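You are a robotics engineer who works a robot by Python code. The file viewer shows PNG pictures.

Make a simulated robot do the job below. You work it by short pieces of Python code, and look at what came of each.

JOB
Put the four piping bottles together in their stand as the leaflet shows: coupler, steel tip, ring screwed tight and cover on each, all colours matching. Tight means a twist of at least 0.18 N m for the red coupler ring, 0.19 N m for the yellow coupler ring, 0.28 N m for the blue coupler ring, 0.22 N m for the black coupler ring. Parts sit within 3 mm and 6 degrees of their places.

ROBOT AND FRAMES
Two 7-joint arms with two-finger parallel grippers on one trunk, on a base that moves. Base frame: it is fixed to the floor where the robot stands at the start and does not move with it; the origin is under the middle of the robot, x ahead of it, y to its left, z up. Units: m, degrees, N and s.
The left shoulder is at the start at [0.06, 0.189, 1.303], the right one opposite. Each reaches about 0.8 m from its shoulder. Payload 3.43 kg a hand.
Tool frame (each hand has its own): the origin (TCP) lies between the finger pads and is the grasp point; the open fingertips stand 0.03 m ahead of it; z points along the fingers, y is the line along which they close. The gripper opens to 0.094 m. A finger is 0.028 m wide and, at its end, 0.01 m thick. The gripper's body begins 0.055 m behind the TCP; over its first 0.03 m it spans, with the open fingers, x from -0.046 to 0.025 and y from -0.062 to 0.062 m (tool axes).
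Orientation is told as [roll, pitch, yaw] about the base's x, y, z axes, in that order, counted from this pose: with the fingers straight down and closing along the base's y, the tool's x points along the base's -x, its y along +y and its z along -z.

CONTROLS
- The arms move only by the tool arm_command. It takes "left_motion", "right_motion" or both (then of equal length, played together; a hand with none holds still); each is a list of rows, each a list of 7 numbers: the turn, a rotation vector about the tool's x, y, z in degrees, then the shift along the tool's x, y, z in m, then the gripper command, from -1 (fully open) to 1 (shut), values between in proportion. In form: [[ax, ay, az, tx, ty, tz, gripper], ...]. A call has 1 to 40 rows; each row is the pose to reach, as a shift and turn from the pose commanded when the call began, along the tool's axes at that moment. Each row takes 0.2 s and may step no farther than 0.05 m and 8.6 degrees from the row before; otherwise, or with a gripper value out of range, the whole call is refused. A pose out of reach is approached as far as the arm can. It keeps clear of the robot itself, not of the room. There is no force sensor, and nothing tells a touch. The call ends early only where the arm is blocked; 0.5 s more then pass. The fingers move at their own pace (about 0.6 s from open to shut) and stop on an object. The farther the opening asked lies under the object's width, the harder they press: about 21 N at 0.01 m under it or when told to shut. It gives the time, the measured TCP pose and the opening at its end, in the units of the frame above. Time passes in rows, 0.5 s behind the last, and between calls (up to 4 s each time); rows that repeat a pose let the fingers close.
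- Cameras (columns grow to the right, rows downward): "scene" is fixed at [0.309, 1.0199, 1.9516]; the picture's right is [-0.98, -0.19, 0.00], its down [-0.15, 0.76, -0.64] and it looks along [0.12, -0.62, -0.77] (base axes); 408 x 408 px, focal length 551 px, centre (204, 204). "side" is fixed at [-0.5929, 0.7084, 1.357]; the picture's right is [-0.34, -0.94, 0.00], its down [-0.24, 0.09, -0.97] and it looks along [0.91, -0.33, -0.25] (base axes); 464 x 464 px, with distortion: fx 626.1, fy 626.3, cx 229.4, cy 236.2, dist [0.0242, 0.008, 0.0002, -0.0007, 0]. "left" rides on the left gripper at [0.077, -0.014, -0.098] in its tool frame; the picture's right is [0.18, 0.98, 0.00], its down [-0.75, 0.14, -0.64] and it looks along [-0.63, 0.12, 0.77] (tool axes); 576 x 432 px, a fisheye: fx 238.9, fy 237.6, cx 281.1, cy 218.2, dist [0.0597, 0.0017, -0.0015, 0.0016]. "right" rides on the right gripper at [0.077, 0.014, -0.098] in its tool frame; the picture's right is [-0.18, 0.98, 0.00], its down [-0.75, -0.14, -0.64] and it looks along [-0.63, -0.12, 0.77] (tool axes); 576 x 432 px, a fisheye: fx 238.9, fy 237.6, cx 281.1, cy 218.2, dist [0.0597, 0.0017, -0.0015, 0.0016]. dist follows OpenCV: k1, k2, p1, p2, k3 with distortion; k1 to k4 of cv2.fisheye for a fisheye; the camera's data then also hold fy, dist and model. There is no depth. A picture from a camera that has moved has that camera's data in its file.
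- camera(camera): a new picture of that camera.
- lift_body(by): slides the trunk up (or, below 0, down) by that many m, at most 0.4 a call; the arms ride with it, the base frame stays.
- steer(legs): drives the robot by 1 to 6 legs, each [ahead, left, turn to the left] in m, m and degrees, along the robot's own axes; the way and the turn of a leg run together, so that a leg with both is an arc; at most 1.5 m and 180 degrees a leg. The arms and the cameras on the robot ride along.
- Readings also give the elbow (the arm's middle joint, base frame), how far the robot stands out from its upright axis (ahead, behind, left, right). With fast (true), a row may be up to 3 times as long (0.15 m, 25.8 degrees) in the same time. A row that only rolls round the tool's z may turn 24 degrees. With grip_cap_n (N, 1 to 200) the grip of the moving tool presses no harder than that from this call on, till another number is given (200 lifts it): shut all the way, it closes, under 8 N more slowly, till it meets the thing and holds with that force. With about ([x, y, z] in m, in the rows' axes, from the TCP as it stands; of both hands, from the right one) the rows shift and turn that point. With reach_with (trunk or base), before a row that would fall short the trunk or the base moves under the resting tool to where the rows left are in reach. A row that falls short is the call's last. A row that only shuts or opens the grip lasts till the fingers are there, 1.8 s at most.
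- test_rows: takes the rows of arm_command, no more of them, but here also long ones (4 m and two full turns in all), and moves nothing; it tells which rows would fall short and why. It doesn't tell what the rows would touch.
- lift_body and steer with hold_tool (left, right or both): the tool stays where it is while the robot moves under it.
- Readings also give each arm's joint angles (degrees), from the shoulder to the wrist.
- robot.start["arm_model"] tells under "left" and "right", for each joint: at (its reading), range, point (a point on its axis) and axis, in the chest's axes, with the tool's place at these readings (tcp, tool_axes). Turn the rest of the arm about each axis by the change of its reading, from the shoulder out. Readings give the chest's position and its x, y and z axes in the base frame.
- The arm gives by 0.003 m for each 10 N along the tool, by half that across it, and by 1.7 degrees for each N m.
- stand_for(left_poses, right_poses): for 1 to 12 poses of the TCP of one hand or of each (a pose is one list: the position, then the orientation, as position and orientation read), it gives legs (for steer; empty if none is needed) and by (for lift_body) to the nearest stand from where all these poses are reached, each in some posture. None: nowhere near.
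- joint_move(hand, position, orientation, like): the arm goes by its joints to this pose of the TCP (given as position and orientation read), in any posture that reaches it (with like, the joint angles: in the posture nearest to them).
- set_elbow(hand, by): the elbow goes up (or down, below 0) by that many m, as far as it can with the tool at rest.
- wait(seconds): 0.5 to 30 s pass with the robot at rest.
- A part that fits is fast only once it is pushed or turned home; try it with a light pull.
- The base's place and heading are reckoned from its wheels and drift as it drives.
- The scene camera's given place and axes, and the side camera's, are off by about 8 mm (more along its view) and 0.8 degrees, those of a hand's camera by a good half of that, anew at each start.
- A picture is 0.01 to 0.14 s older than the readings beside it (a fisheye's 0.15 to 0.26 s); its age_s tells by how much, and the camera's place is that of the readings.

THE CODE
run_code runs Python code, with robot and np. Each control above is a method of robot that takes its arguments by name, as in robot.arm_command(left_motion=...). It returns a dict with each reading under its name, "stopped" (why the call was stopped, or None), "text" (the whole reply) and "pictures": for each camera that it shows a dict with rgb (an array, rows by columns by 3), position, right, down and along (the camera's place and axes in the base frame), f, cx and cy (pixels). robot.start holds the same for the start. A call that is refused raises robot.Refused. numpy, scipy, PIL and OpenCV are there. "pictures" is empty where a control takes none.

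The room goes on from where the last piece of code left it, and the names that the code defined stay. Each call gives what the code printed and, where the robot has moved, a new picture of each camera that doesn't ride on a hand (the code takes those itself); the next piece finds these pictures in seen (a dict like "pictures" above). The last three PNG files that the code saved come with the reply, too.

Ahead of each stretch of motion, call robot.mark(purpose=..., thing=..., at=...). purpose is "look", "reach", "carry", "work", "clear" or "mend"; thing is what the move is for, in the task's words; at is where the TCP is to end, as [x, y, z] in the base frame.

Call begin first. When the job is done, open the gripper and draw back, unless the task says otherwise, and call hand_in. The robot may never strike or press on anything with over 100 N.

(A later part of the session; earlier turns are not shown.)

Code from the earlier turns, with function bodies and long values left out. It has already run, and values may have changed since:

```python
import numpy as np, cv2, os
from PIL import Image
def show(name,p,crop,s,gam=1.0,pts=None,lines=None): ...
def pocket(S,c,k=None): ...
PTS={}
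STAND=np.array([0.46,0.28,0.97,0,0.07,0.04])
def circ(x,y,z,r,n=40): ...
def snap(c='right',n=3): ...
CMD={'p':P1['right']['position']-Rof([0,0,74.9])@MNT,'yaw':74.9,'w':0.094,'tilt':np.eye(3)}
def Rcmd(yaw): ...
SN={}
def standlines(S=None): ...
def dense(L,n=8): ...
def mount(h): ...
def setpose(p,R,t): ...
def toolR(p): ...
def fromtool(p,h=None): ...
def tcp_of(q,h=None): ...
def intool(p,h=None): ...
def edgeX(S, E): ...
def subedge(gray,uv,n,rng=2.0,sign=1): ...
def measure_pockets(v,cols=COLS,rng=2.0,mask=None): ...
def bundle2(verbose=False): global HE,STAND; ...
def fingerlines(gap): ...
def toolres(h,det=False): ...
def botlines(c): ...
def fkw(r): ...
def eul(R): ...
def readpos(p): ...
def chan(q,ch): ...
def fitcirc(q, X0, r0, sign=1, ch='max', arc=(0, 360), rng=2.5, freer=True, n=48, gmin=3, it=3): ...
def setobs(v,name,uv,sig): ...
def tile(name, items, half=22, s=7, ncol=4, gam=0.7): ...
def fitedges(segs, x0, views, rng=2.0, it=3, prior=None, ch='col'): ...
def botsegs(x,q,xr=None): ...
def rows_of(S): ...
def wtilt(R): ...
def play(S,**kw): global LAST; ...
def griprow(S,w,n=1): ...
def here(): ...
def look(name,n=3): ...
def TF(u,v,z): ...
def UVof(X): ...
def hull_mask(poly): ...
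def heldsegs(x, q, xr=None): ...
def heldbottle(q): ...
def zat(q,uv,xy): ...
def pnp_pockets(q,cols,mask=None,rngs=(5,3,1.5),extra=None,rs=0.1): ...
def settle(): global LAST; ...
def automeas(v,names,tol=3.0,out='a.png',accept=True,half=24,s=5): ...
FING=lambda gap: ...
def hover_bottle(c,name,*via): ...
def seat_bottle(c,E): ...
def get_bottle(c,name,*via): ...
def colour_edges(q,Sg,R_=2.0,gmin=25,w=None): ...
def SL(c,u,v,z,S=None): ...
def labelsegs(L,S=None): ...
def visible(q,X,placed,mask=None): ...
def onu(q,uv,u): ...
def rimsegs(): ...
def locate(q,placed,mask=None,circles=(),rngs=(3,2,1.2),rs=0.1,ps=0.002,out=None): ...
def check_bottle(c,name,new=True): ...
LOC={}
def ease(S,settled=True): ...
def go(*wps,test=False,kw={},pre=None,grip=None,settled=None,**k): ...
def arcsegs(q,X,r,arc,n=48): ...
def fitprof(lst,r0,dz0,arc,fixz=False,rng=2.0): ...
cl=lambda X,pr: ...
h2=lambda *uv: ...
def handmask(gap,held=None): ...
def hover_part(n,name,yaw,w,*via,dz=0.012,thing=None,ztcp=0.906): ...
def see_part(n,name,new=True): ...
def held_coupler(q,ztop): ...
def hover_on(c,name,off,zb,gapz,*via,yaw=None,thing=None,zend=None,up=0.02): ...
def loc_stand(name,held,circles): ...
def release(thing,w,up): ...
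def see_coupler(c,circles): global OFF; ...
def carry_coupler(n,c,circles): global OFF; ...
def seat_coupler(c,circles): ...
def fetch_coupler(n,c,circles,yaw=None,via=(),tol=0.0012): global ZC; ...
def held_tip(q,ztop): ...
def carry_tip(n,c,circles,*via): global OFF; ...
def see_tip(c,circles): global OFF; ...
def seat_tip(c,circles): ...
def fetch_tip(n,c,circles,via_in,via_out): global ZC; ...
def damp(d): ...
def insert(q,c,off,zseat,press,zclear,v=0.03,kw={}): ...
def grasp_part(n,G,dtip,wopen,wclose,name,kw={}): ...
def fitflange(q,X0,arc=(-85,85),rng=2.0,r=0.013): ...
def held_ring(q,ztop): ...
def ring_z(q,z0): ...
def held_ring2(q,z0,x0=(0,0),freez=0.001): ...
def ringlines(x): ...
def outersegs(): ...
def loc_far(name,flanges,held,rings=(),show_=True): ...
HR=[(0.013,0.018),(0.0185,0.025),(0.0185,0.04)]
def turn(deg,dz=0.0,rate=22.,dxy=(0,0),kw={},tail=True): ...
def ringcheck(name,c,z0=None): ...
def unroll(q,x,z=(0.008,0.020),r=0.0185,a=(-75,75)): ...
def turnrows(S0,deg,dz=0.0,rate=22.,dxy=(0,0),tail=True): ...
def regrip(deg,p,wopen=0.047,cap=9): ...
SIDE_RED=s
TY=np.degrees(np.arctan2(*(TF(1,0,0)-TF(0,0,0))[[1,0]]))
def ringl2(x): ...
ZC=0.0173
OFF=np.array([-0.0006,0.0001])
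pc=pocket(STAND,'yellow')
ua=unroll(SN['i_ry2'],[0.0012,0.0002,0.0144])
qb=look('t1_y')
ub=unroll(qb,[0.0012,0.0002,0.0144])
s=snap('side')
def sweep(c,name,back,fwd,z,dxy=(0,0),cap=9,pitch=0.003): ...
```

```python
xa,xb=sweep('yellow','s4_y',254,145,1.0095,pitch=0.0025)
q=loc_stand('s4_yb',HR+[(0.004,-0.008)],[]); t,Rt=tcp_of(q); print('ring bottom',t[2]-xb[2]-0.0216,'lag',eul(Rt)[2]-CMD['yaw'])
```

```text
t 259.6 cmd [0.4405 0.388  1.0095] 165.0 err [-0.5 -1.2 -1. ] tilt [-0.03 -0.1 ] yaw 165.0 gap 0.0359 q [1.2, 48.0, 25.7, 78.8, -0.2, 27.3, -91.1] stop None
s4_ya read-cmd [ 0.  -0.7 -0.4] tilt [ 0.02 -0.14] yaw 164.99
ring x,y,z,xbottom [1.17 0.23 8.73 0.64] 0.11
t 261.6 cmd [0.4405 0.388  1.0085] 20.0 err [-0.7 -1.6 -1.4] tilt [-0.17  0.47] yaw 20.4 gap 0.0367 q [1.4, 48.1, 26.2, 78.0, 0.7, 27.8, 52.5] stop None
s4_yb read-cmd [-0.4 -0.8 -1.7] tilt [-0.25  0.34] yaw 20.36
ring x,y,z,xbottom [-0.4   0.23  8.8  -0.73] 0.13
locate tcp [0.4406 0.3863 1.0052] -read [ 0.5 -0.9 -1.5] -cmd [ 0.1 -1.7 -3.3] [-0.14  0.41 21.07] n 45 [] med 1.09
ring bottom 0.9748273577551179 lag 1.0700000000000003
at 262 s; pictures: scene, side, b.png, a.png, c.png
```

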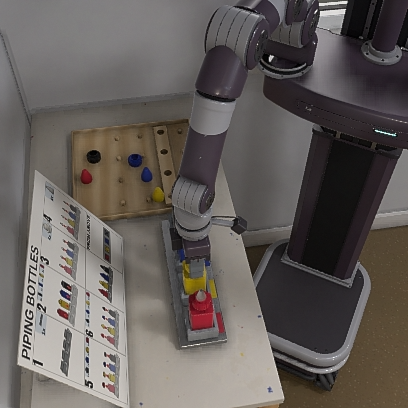

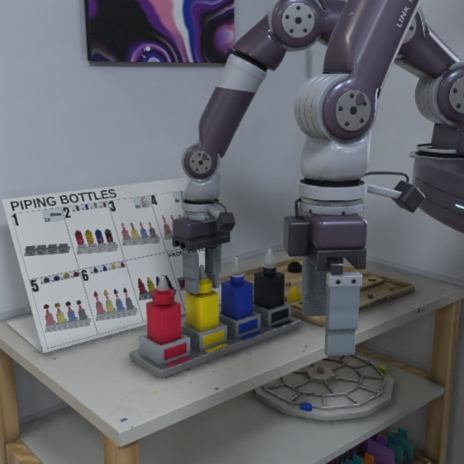

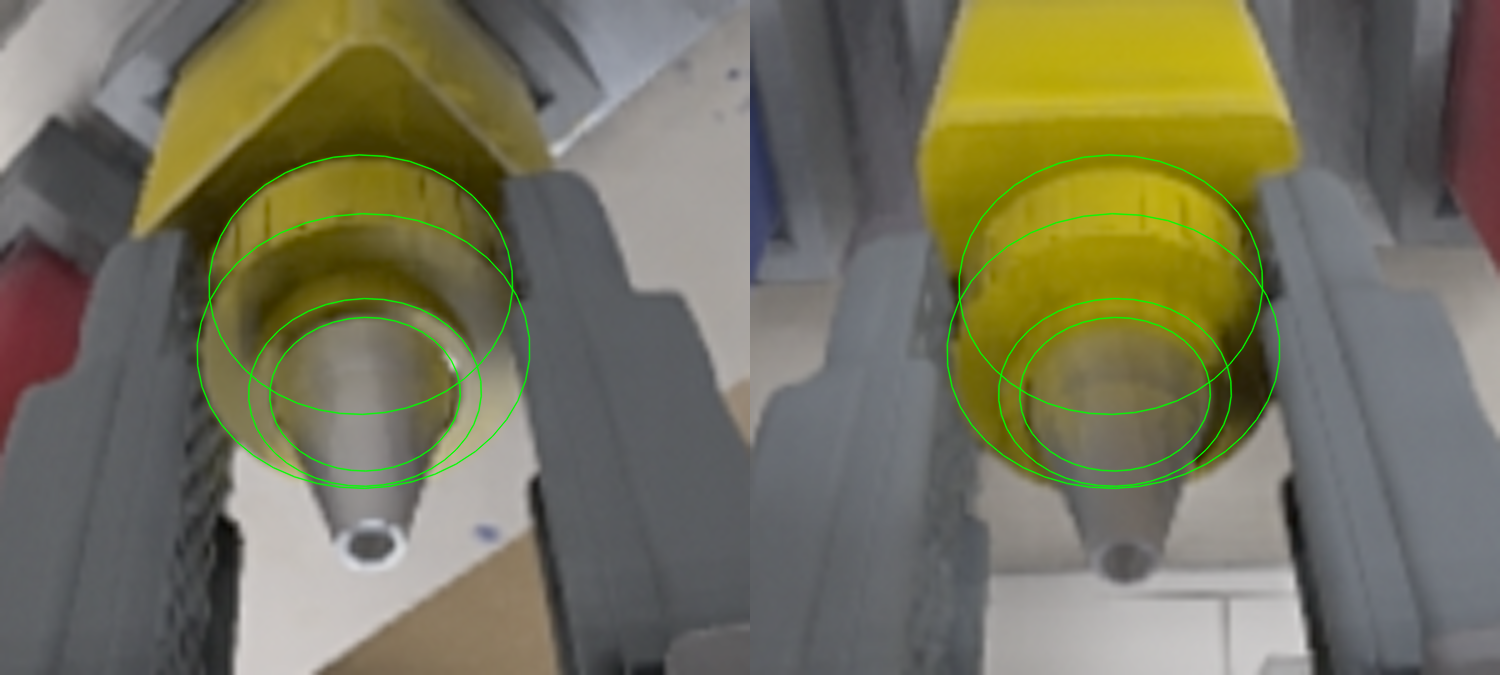

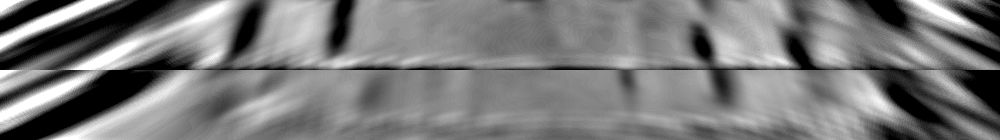

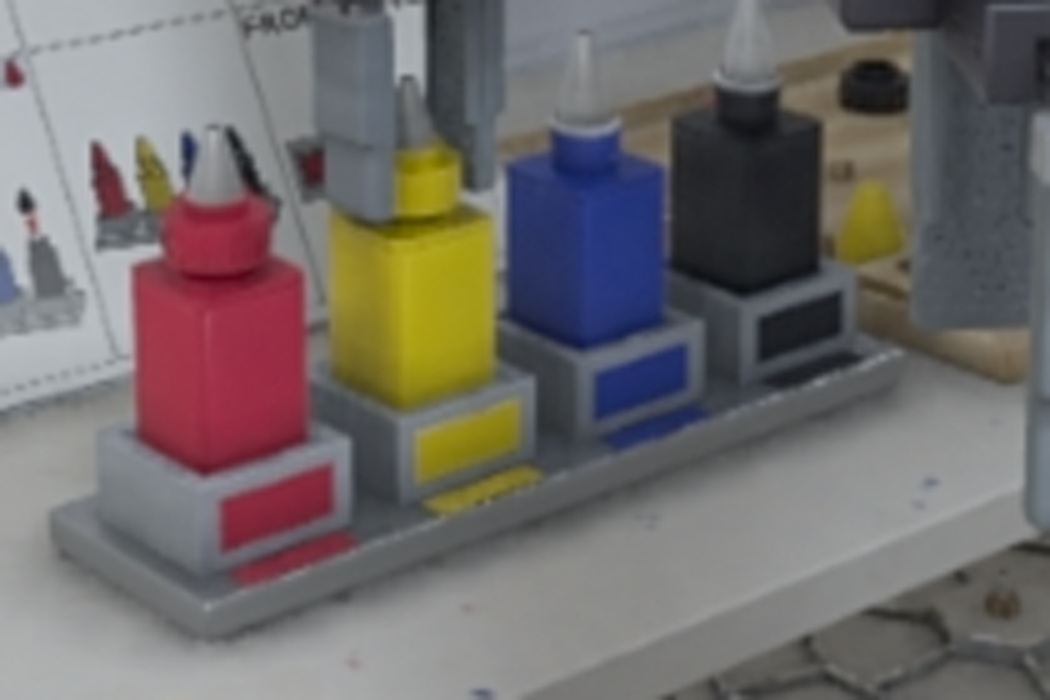

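```python
def final(name,x0,deg=20):
    qc=SN[name+'b'] if name+'b' in SN else None
    S=griprow(here(),0.0)[1:]
    S=np.vstack([S,turnrows(S,deg,rate=7)])
    play(S,grip_cap_n=200)
    qd=look(name+'f'); xd,m=held_ring2(qd,x0[2],freez=0.002)
    print('lag',((eul(toolR(SN[name+'f']))[2]-CMD['yaw']+180)%360-180).round(2))
    Image.fromarray(np.vstack([unroll(qc,x0),unroll(qd,xd)])).save('a.png')
    show('b.png',qd,(0,0,576,432),2,0.8)
    s=snap('side'); show('c.png',s,(120,250,330,390),5,0.8); return s
s=final('s4_y',xb)
def standshift(s,s0=SIDE_RED):
    out=[]
    for (x0,y0,x1,y1) in [(128,345,185,380),(255,312,302,338)]:
        a=cv2.cvtColor(s0['rgb'][y0:y1,x0:x1],cv2.COLOR_RGB2GRAY).astype(np.float32); b=cv2.cvtColor(s['rgb'][y0:y1,x0:x1],cv2.COLOR_RGB2GRAY).astype(np.float32)
        W=np.eye(2,3,dtype=np.float32); cc,W=cv2.findTransformECC(a,b,W,cv2.MOTION_TRANSLATION); out.append((round(cc,3),W[:,2].round(2).tolist()))
    print('stand shift px',out)
standshift(s)
```

```text
t 263.0 cmd [0.4405 0.388  1.0085] 0.0 err [-1.4 -2.4 -2.8] tilt [ 0.2 -0.1] yaw 0.5 gap 0.0361 q [1.2, 47.6, 26.7, 78.5, 0.3, 26.8, 72.8] stop None
s4_yf read-cmd [-0.9 -1.2 -1.4] tilt [0.29 0.03] yaw 0.65
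ring x,y,z,xbottom [-0.89  0.46  8.32 -1.57] 0.17
lag 0.65
stand shift px [(0.989, [-0.07000000029802322, 0.10999999940395355]), (0.996, [-0.05999999865889549, 0.019999999552965164])]
at 263 s; pictures: scene, side, a.png, b.png, c.png
```

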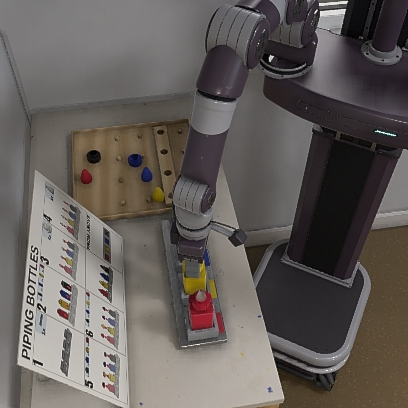

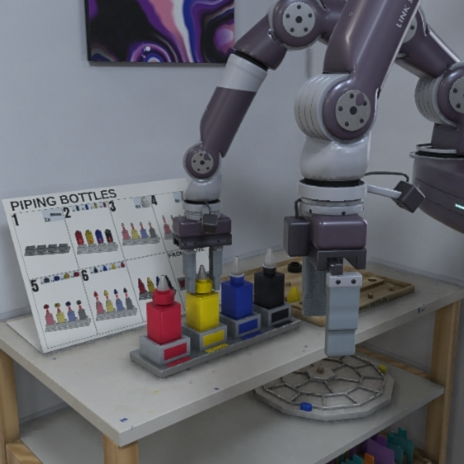

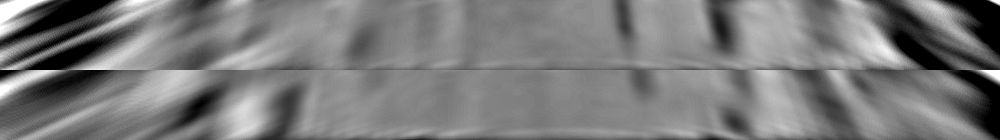

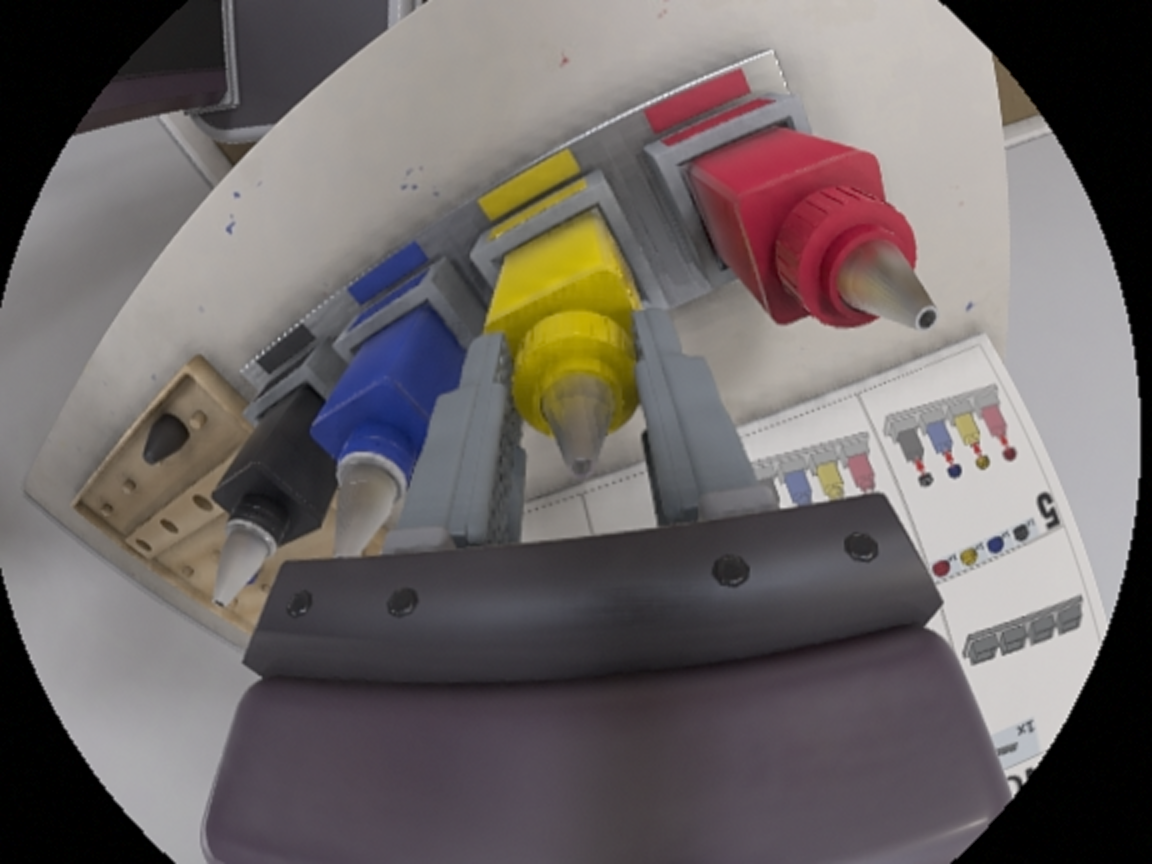

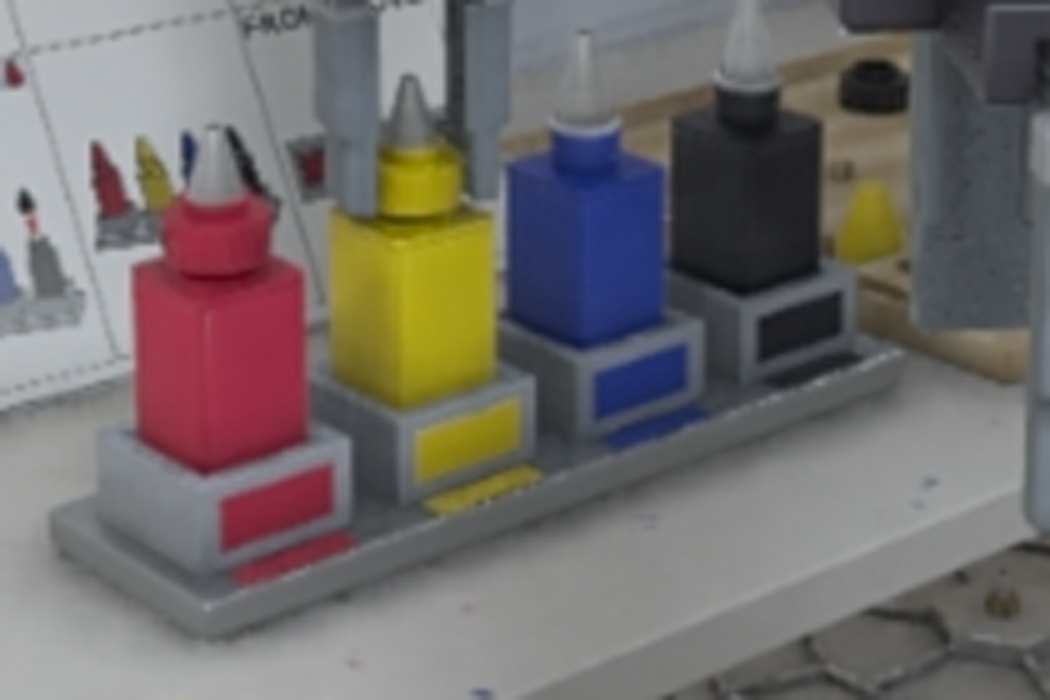

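```python
def release_rows(w): return griprow(here(),w)[1:]
release('yellow coupler ring',0.048,0.056)
G=hover_part('r_blue','h_rb',TY+40,0.048,dict(p=TF(0.585,-0.03,1.066),b=0.06),thing='blue coupler ring',ztcp=0.901)
q=LOC['h_rb']; show('b.png',q,(140,40,440,280),4,0.8)
```

```text
t 264.8 cmd [0.4405 0.388  1.0645] 0.0 err [-0.8 -2.2 -1.2] tilt [-0.3 -0.2] yaw -0.1 gap 0.048 q [1.1, 40.2, 24.9, 82.2, -0.2, 32.9, 74.0] stop None
t 269.4 cmd [0.6758 0.0153 0.9293] 60.1 err [-0.5 -1.3 -2.2] tilt [ 0.17 -0.1 ] yaw 59.8 gap 0.048 q [67.5, 51.9, 36.0, 83.6, 1.5, 8.2, -53.9] stop None
h_rb read-cmd [-0.5 -1.  -1.8] tilt [ 0.17 -0.06] yaw 59.82
locate tcp [0.6762 0.014  0.9286] -read [ 0.9 -0.3  1.1] -cmd [ 0.4 -1.3 -0.7] [ 4.000e-02 -1.700e-01  5.984e+01] n 4 [('H2', [-0.1, 0.0]), ('H3', [0.1, 0.1]), ('H4', [0.0, -0.2])] med 0.24
r_blue moved [ 0.08 -0.4   0.  ] r 10.09 rms 0.01 in tool [-0.46  0.7  41.3 ]
at 269 s; pictures: scene, side, a.png, b.png
```

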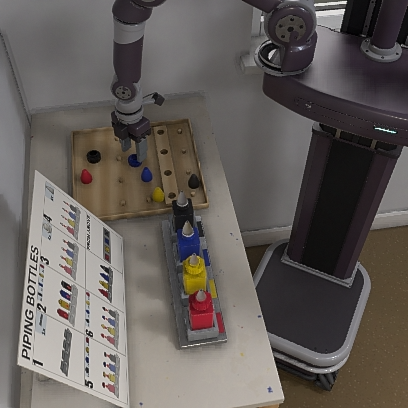

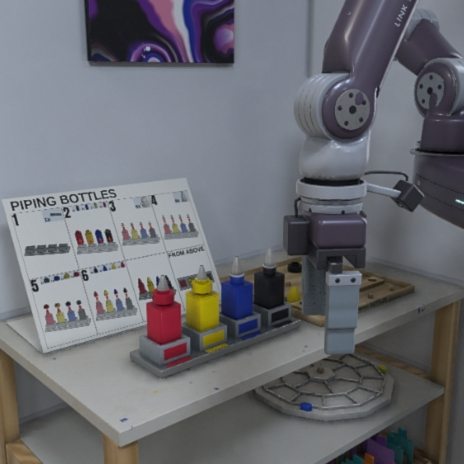

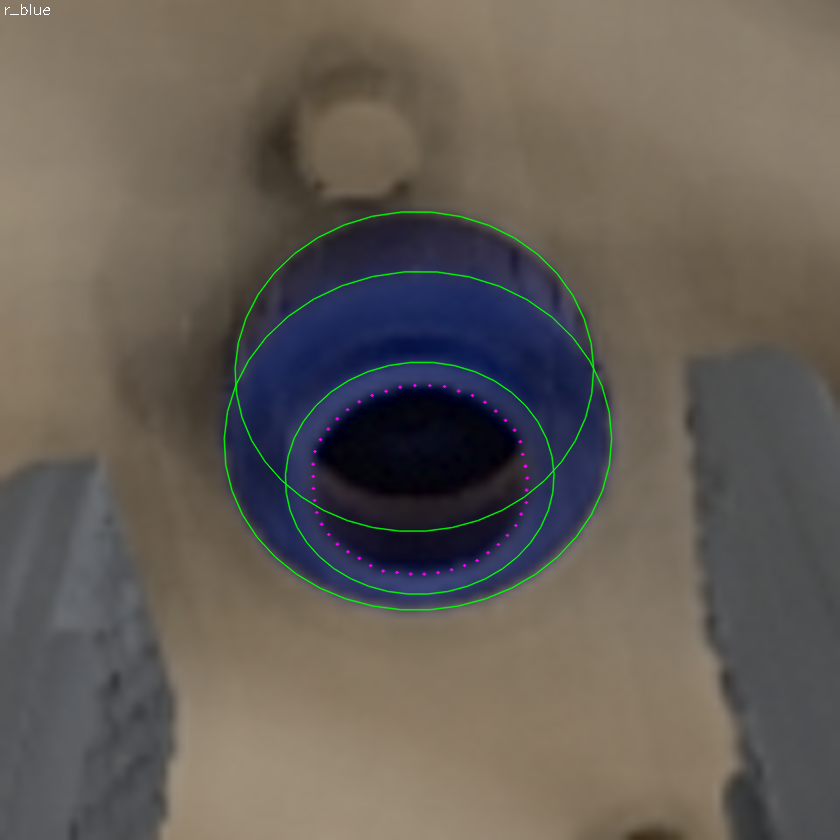

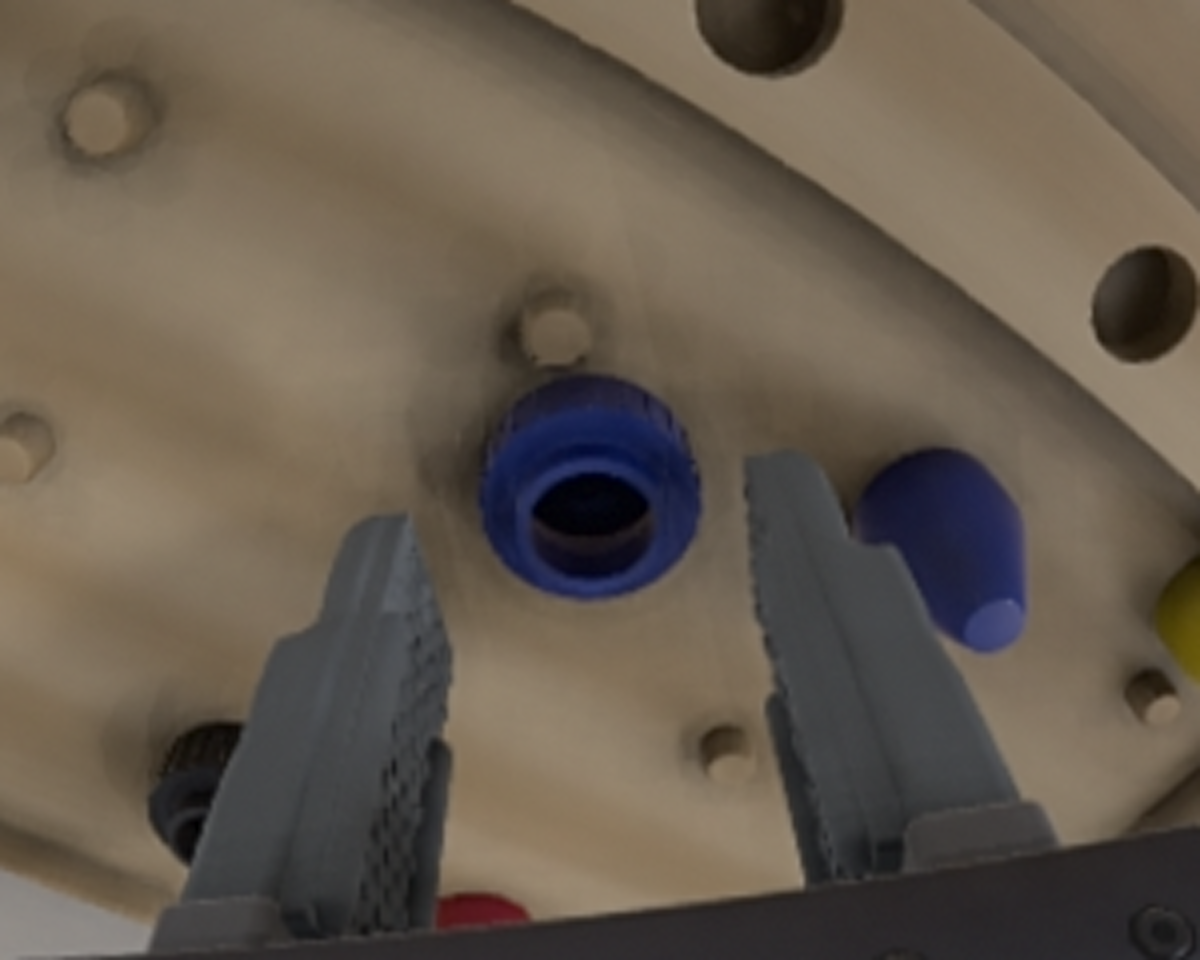

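```python
Xt=grasp_part('r_blue',G,0.016,0.046,0.02,'g_rb')
q=LOC['g_rb']; x,m=held_ring2(q,Xt[2],freez=0.002); x2,m=held_ring2(q,Xt[2],freez=0.0001)
show('a.png',intool(q),(200,110,380,260),5.5,0.7,lines=ringl2(x))
```

```text
t 271.1 cmd [0.6759 0.0149 0.9013] 60.1 err [-1.6  1.2 -0.4] tilt [ 0. -0.] yaw 59.7 gap 0.0362 q [67.2, 57.1, 35.9, 79.7, 0.9, 7.3, -53.1] stop None
g_rb read-cmd [-2.1  1.7 -0.2] tilt [0.07 0.06] yaw 59.78
locate tcp [0.674  0.0151 0.9015] -read [ 0.2 -1.4  0.4] -cmd [-1.9  0.2  0.2] [ 0.06 -0.   59.83] n 0 [('H2', [-0.1, -0.0]), ('H3', [0.2, 0.1]), ('H4', [-0.1, -0.1])] med 0.37
expected top in tool [-0.77 -1.75 14.23]
ring x,y,z,xbottom [ 0.33  0.29 11.22  0.03] 0.09
ring x,y,z,xbottom [ 0.37  0.29 11.17  0.05] 0.08
at 271 s; pictures: scene, side, a.png
```

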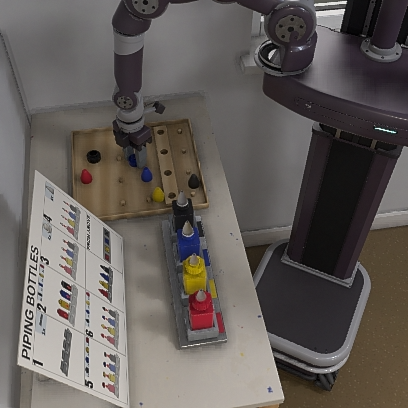

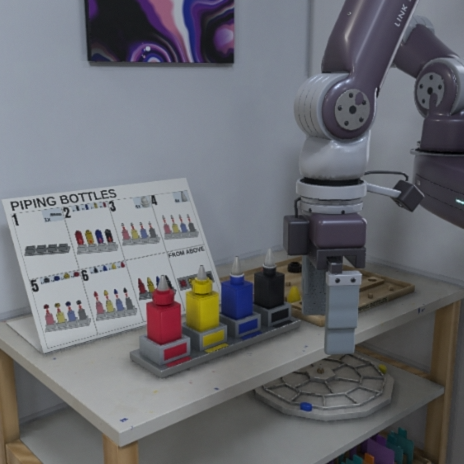

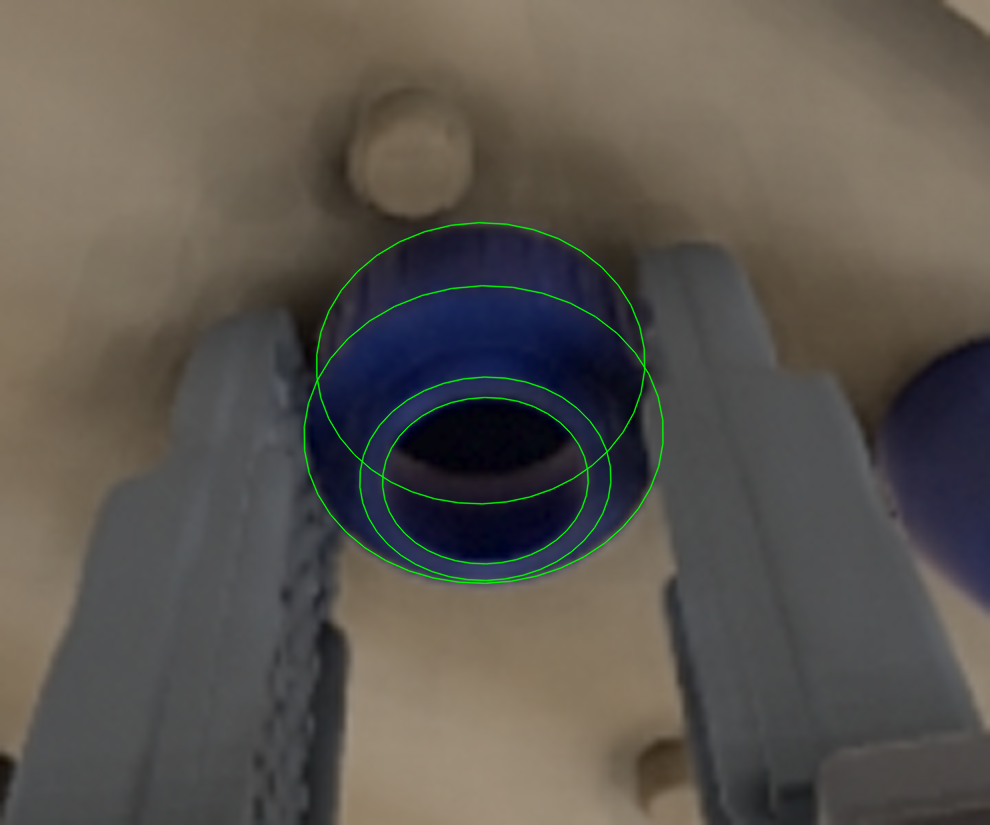

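```python
ZF=x[2]; OFF=np.array([-0.0007,0.0002])
q=hover_on('blue','o_rb',OFF,ZF+0.003+0.0216,0.040,dict(d=[0,0,0.035],v=0.12,b=0.012),dict(p=TF(0.595,-0.07,1.082),yaw=135,b=0.06),yaw=228,thing='blue coupler ring',zend=0.042,up=0.018)
q=loc_far('o_rb',['blue','black'],HR)
x,m=held_ring2(q,ZF,freez=0.002)
t,Rt=tcp_of(q); print('neck in tool',((PTS['n_blue']-t)@Rt*1e3).round(2))
show('a.png',q,(190,60,440,260),4.5,0.8,lines=[circ(*PTS['n_blue'][:2],0.986,0.013),circ(*PTS['n_black'][:2],0.986,0.013)])
```

```text
t 277.7 cmd [0.4704 0.3091 1.0615] 228.0 err [-1.4 -0.3  0.2] tilt [-0.01  0.14] yaw -132.0 gap 0.0363 q [8.9, 31.7, 30.8, 95.7, 0.3, 21.7, -162.2] stop None
o_rb read-cmd [-0.8  0.4  0.5] tilt [-0.03  0.07] yaw -132.2
far tcp [0.4699 0.3111 1.0614] -read [ 0.3  1.6 -0.7] -cmd [-0.5  2.  -0.2] [-1.0000e-02 -4.0000e-02 -1.3211e+02] [(25, np.float64(-0.03)), (26, np.float64(-0.05))] [('H1', [0.0, 0.0]), ('H2', [0.1, -0.1]), ('H3', [0.0, -0.0]), ('H4', [0.1, -0.0])]
ring x,y,z,xbottom [ 1.12  0.27 10.34  0.4 ] 0.13
neck in tool [-1.84  1.94 75.65]
at 278 s; pictures: scene, side, a.png
```

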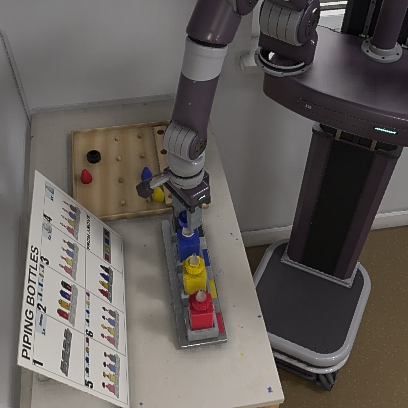

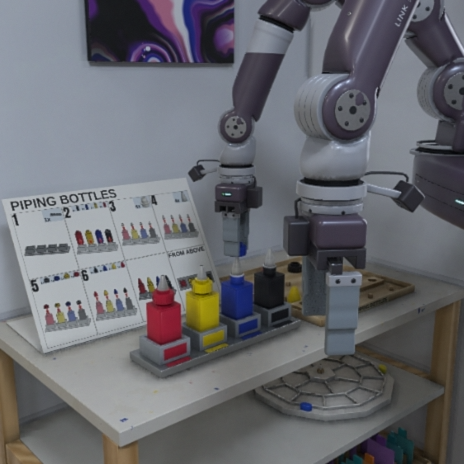

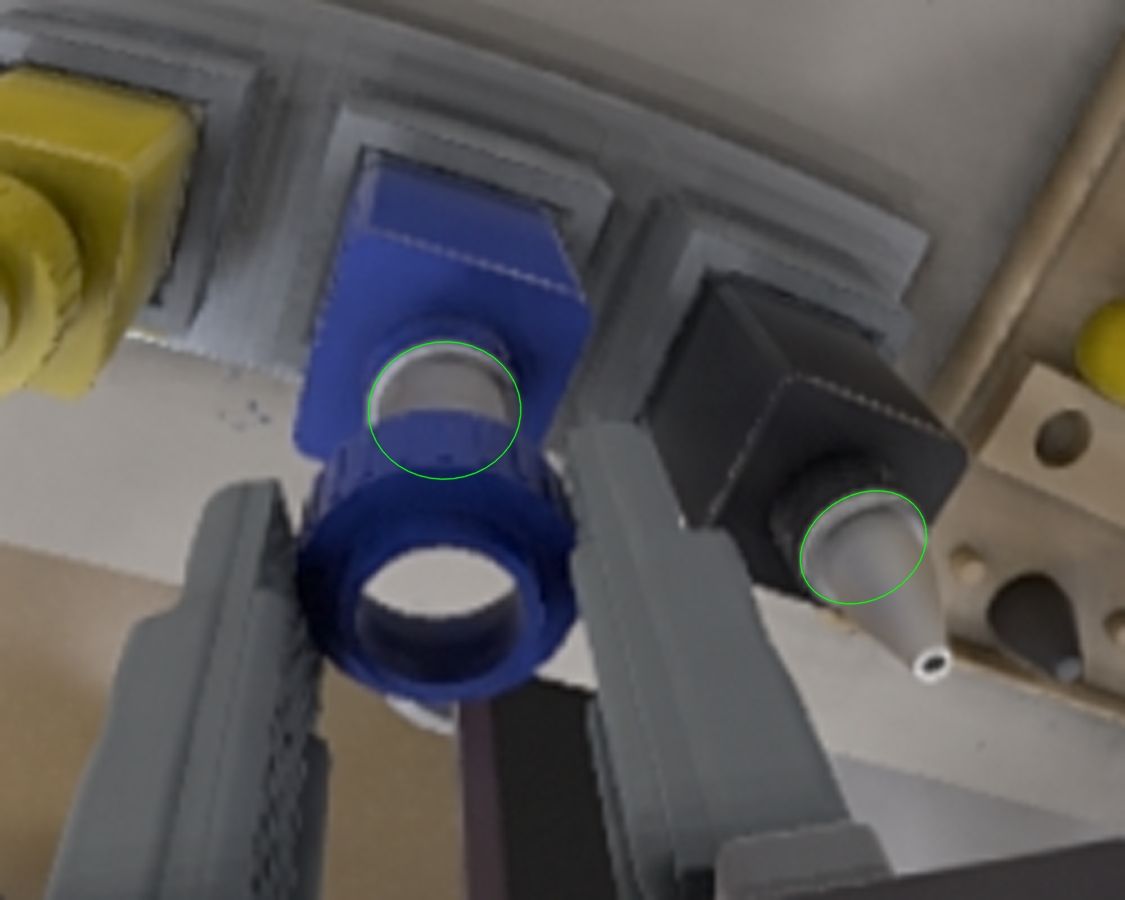

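```python
insert(q,'blue',OFF,0.0335,0.0026,0.012,v=0.035)
q=look('i_rb'); q=loc_far('i_rb',['black'],HR+[(0.004,-0.008)]); t,Rt=tcp_of(q)
x,m=held_ring2(q,ZF,freez=0.002)
print('neck in tool',((PTS['n_blue']-t)@Rt*1e3).round(2))
show('a.png',intool(q),(200,110,380,260),5.5,0.7,lines=ringl2(x))
s=snap('side'); show('b.png',s,(135,230,305,330),6,0.8)
```

```text
shift [ 0.53 -2.02  0.  ] drop 44.8
t 279.7 cmd [0.4705 0.3091 1.0166] 228.0 err [-1.1 -2.9  1.5] tilt [-0.01  0.14] yaw -132.0 gap 0.0363 q [9.2, 38.1, 32.7, 92.0, 0.4, 17.1, -162.5] stop None
i_rb read-cmd [-0. -2.  2.] tilt [-0.    0.05] yaw -132.14
far tcp [0.4708 0.3081 1.0188] -read [0.3 1.  0.3] -cmd [ 0.3 -1.   2.2] [ 2.0000e-02 -4.0000e-02 -1.3211e+02] [(23, np.float64(-0.03))] [('H1', [0.1, 0.0]), ('H2', [0.1, 0.0]), ('H3', [0.0, -0.1]), ('H4', [0.0, -0.1])]
ring x,y,z,xbottom [ 0.33  0.13 11.26  0.2 ] 0.13
neck in tool [-0.19 -0.71 33.14]
at 280 s; pictures: scene, side, a.png, b.png
```

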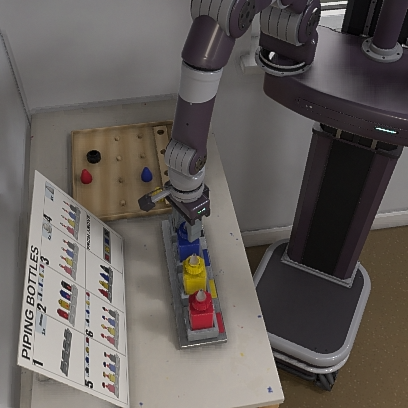

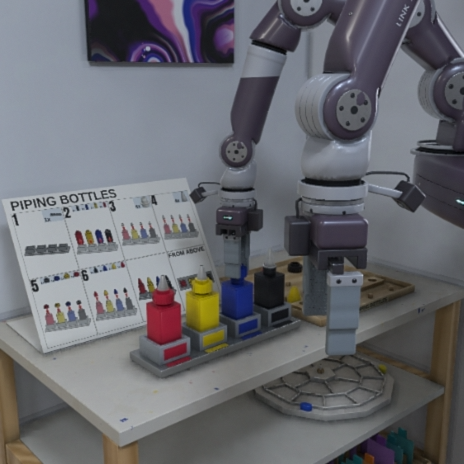

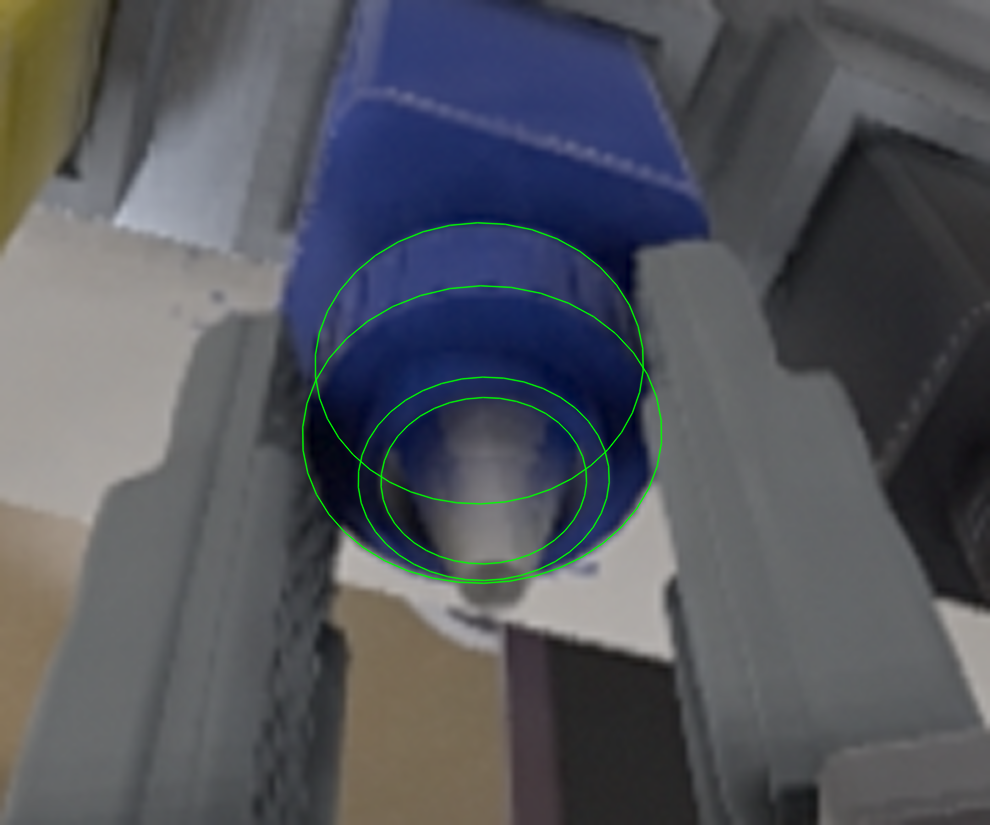

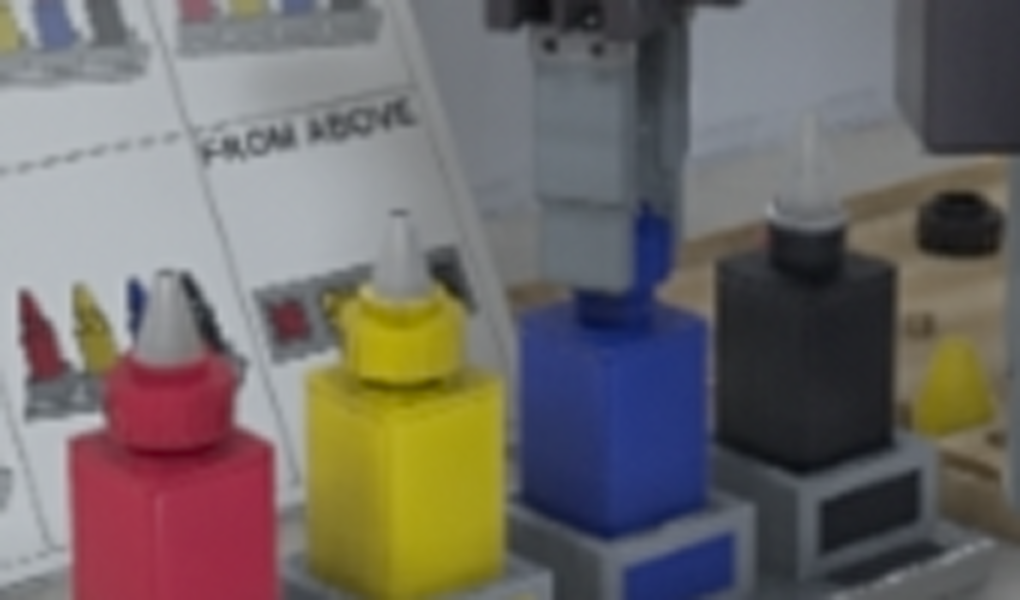

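```python
pc=pocket(STAND,'blue'); print(pc)
robot.mark(purpose='work',thing='blue coupler ring',at=[float(pc[0]),float(pc[1]),1.009])
qa=SN['i_rb']; xa=x
turn(325,dz=-0.0019,dxy=pc[:2]-CMD['p'][:2])
qb=look('t1_b'); xb,m=held_ring2(qb,ZF,freez=0.002)
def pair(qa,qb,xa):
    L=ringl2(xa); show('b1.png',intool(qa),(215,120,365,255),5,0.7,lines=L); show('b2.png',intool(qb),(215,120,365,255),5,0.7,lines=L)
    Image.fromarray(np.hstack([np.array(Image.open('b1.png')),np.array(Image.open('b2.png'))])).save('b.png')
    Image.fromarray(np.vstack([unroll(qa,xa),unroll(qb,xa)])).save('a.png')
    s=snap('side'); show('c.png',s,(120,250,330,390),5,0.8); standshift(s)
pair(qa,qb,xa)
```

```text
[0.46970046 0.30817026 0.90581734]
t 283.4 cmd [0.4697 0.3082 1.0147] -97.0 err [-1.4 -1.2  2. ] tilt [ 0.3  -0.04] yaw -97.0 gap 0.0363 q [9.0, 37.9, 33.5, 91.8, -0.1, 16.5, 163.0] stop None
t1_b read-cmd [-0.6 -0.8  2.1] tilt [ 0.23 -0.13] yaw -96.9
ring x,y,z,xbottom [ 0.41  0.19 11.01  0.27] 0.19
stand shift px [(0.996, [0.07999999821186066, 0.03999999910593033]), (0.996, [-0.03999999910593033, -0.03999999910593033])]
at 283 s; pictures: scene, side, b.png, a.png, c.png
```

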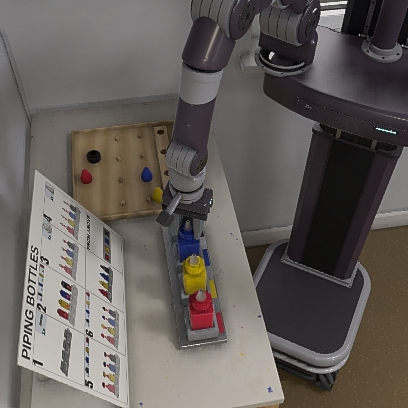

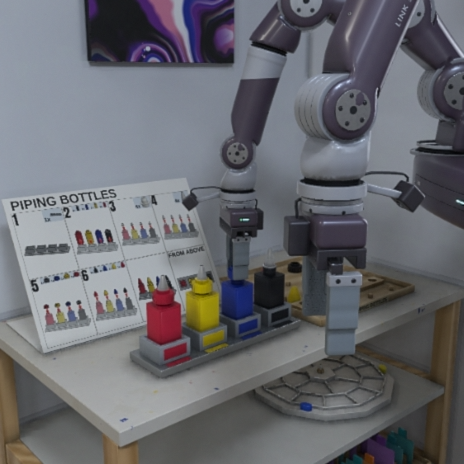

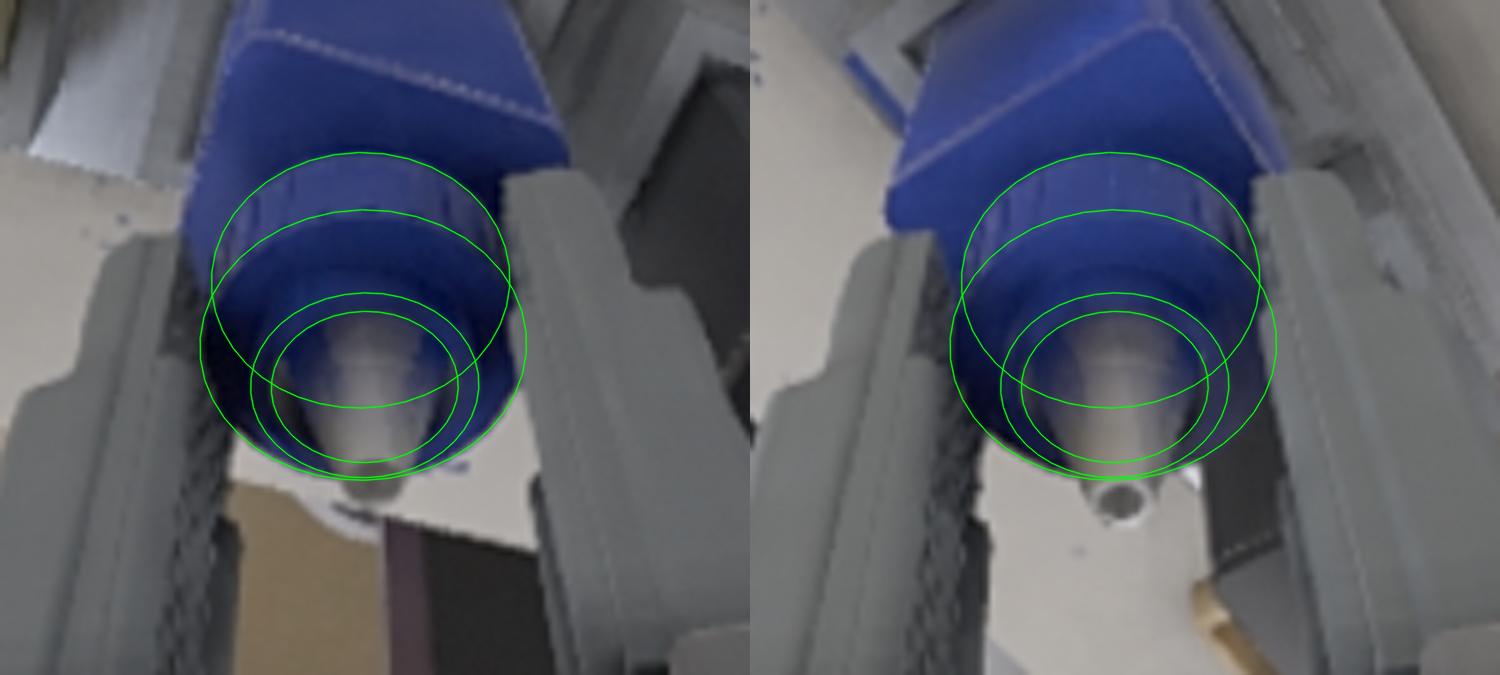

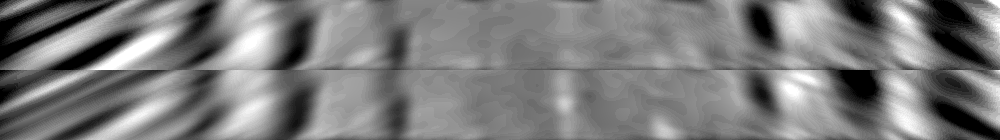

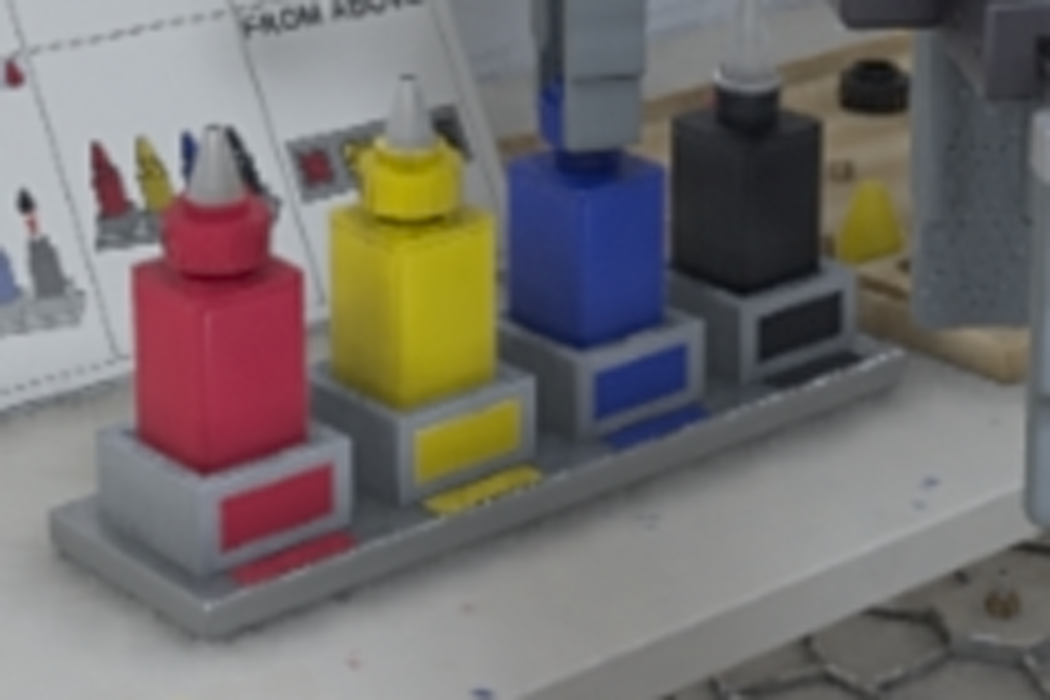

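```python
xa,xb=sweep('blue','s2_b',325,325,1.0152,dxy=(0,0.0005))
xa,xb=sweep('blue','s3_b',325,325,1.0125,dxy=(0,0.0005))
```

```text
t 288.5 cmd [0.4697 0.3087 1.0152] 228.0 err [ 0.5 -1.8 -2.2] tilt [-0.07  0.07] yaw -132.0 gap 0.0362 q [9.1, 37.7, 34.5, 90.7, 0.2, 17.1, -162.4] stop None
s2_ba read-cmd [ 0.9 -1.2 -1.6] tilt [-0.05  0.07] yaw -132.0
ring x,y,z,xbottom [0.61 0.15 9.64 0.49] 0.13
t 292.2 cmd [0.4697 0.3087 1.0125] -97.0 err [-1.5 -1.8  0.1] tilt [ 0. -0.] yaw -96.9 gap 0.0362 q [9.1, 37.6, 35.2, 90.3, 0.2, 16.7, 162.6] stop None
s2_bb read-cmd [-0.2 -1.4  0. ] tilt [-0.    0.11] yaw -96.92
ring x,y,z,xbottom [0.52 0.16 9.7  0.47] 0.13
t 297.3 cmd [0.4697 0.3087 1.0125] 228.0 err [-1.7 -1.9  0.4] tilt [-0.15  0.28] yaw -132.3 gap 0.0357 q [9.1, 37.5, 35.5, 89.9, 0.6, 17.2, -162.6] stop None
s3_ba read-cmd [-0.8 -1.7  0.6] tilt [-0.11  0.27] yaw -132.2
ring x,y,z,xbottom [-2.52  1.29 12.29 -0.58] 0.35
t 300.9 cmd [0.4697 0.3087 1.0098] -97.0 err [-0.5 -2.7 -0.1] tilt [-0.3   0.04] yaw -97.1 gap 0.0357 q [9.1, 37.8, 35.8, 89.5, 0.2, 17.0, 162.7] stop None
s3_bb read-cmd [-0.1 -2.1  0.1] tilt [-0.11  0.06] yaw -97.05
ring x,y,z,xbottom [2.79 0.32 9.29 2.13] 0.12
at 301 s; pictures: scene, side, b.png, a.png, c.png
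```

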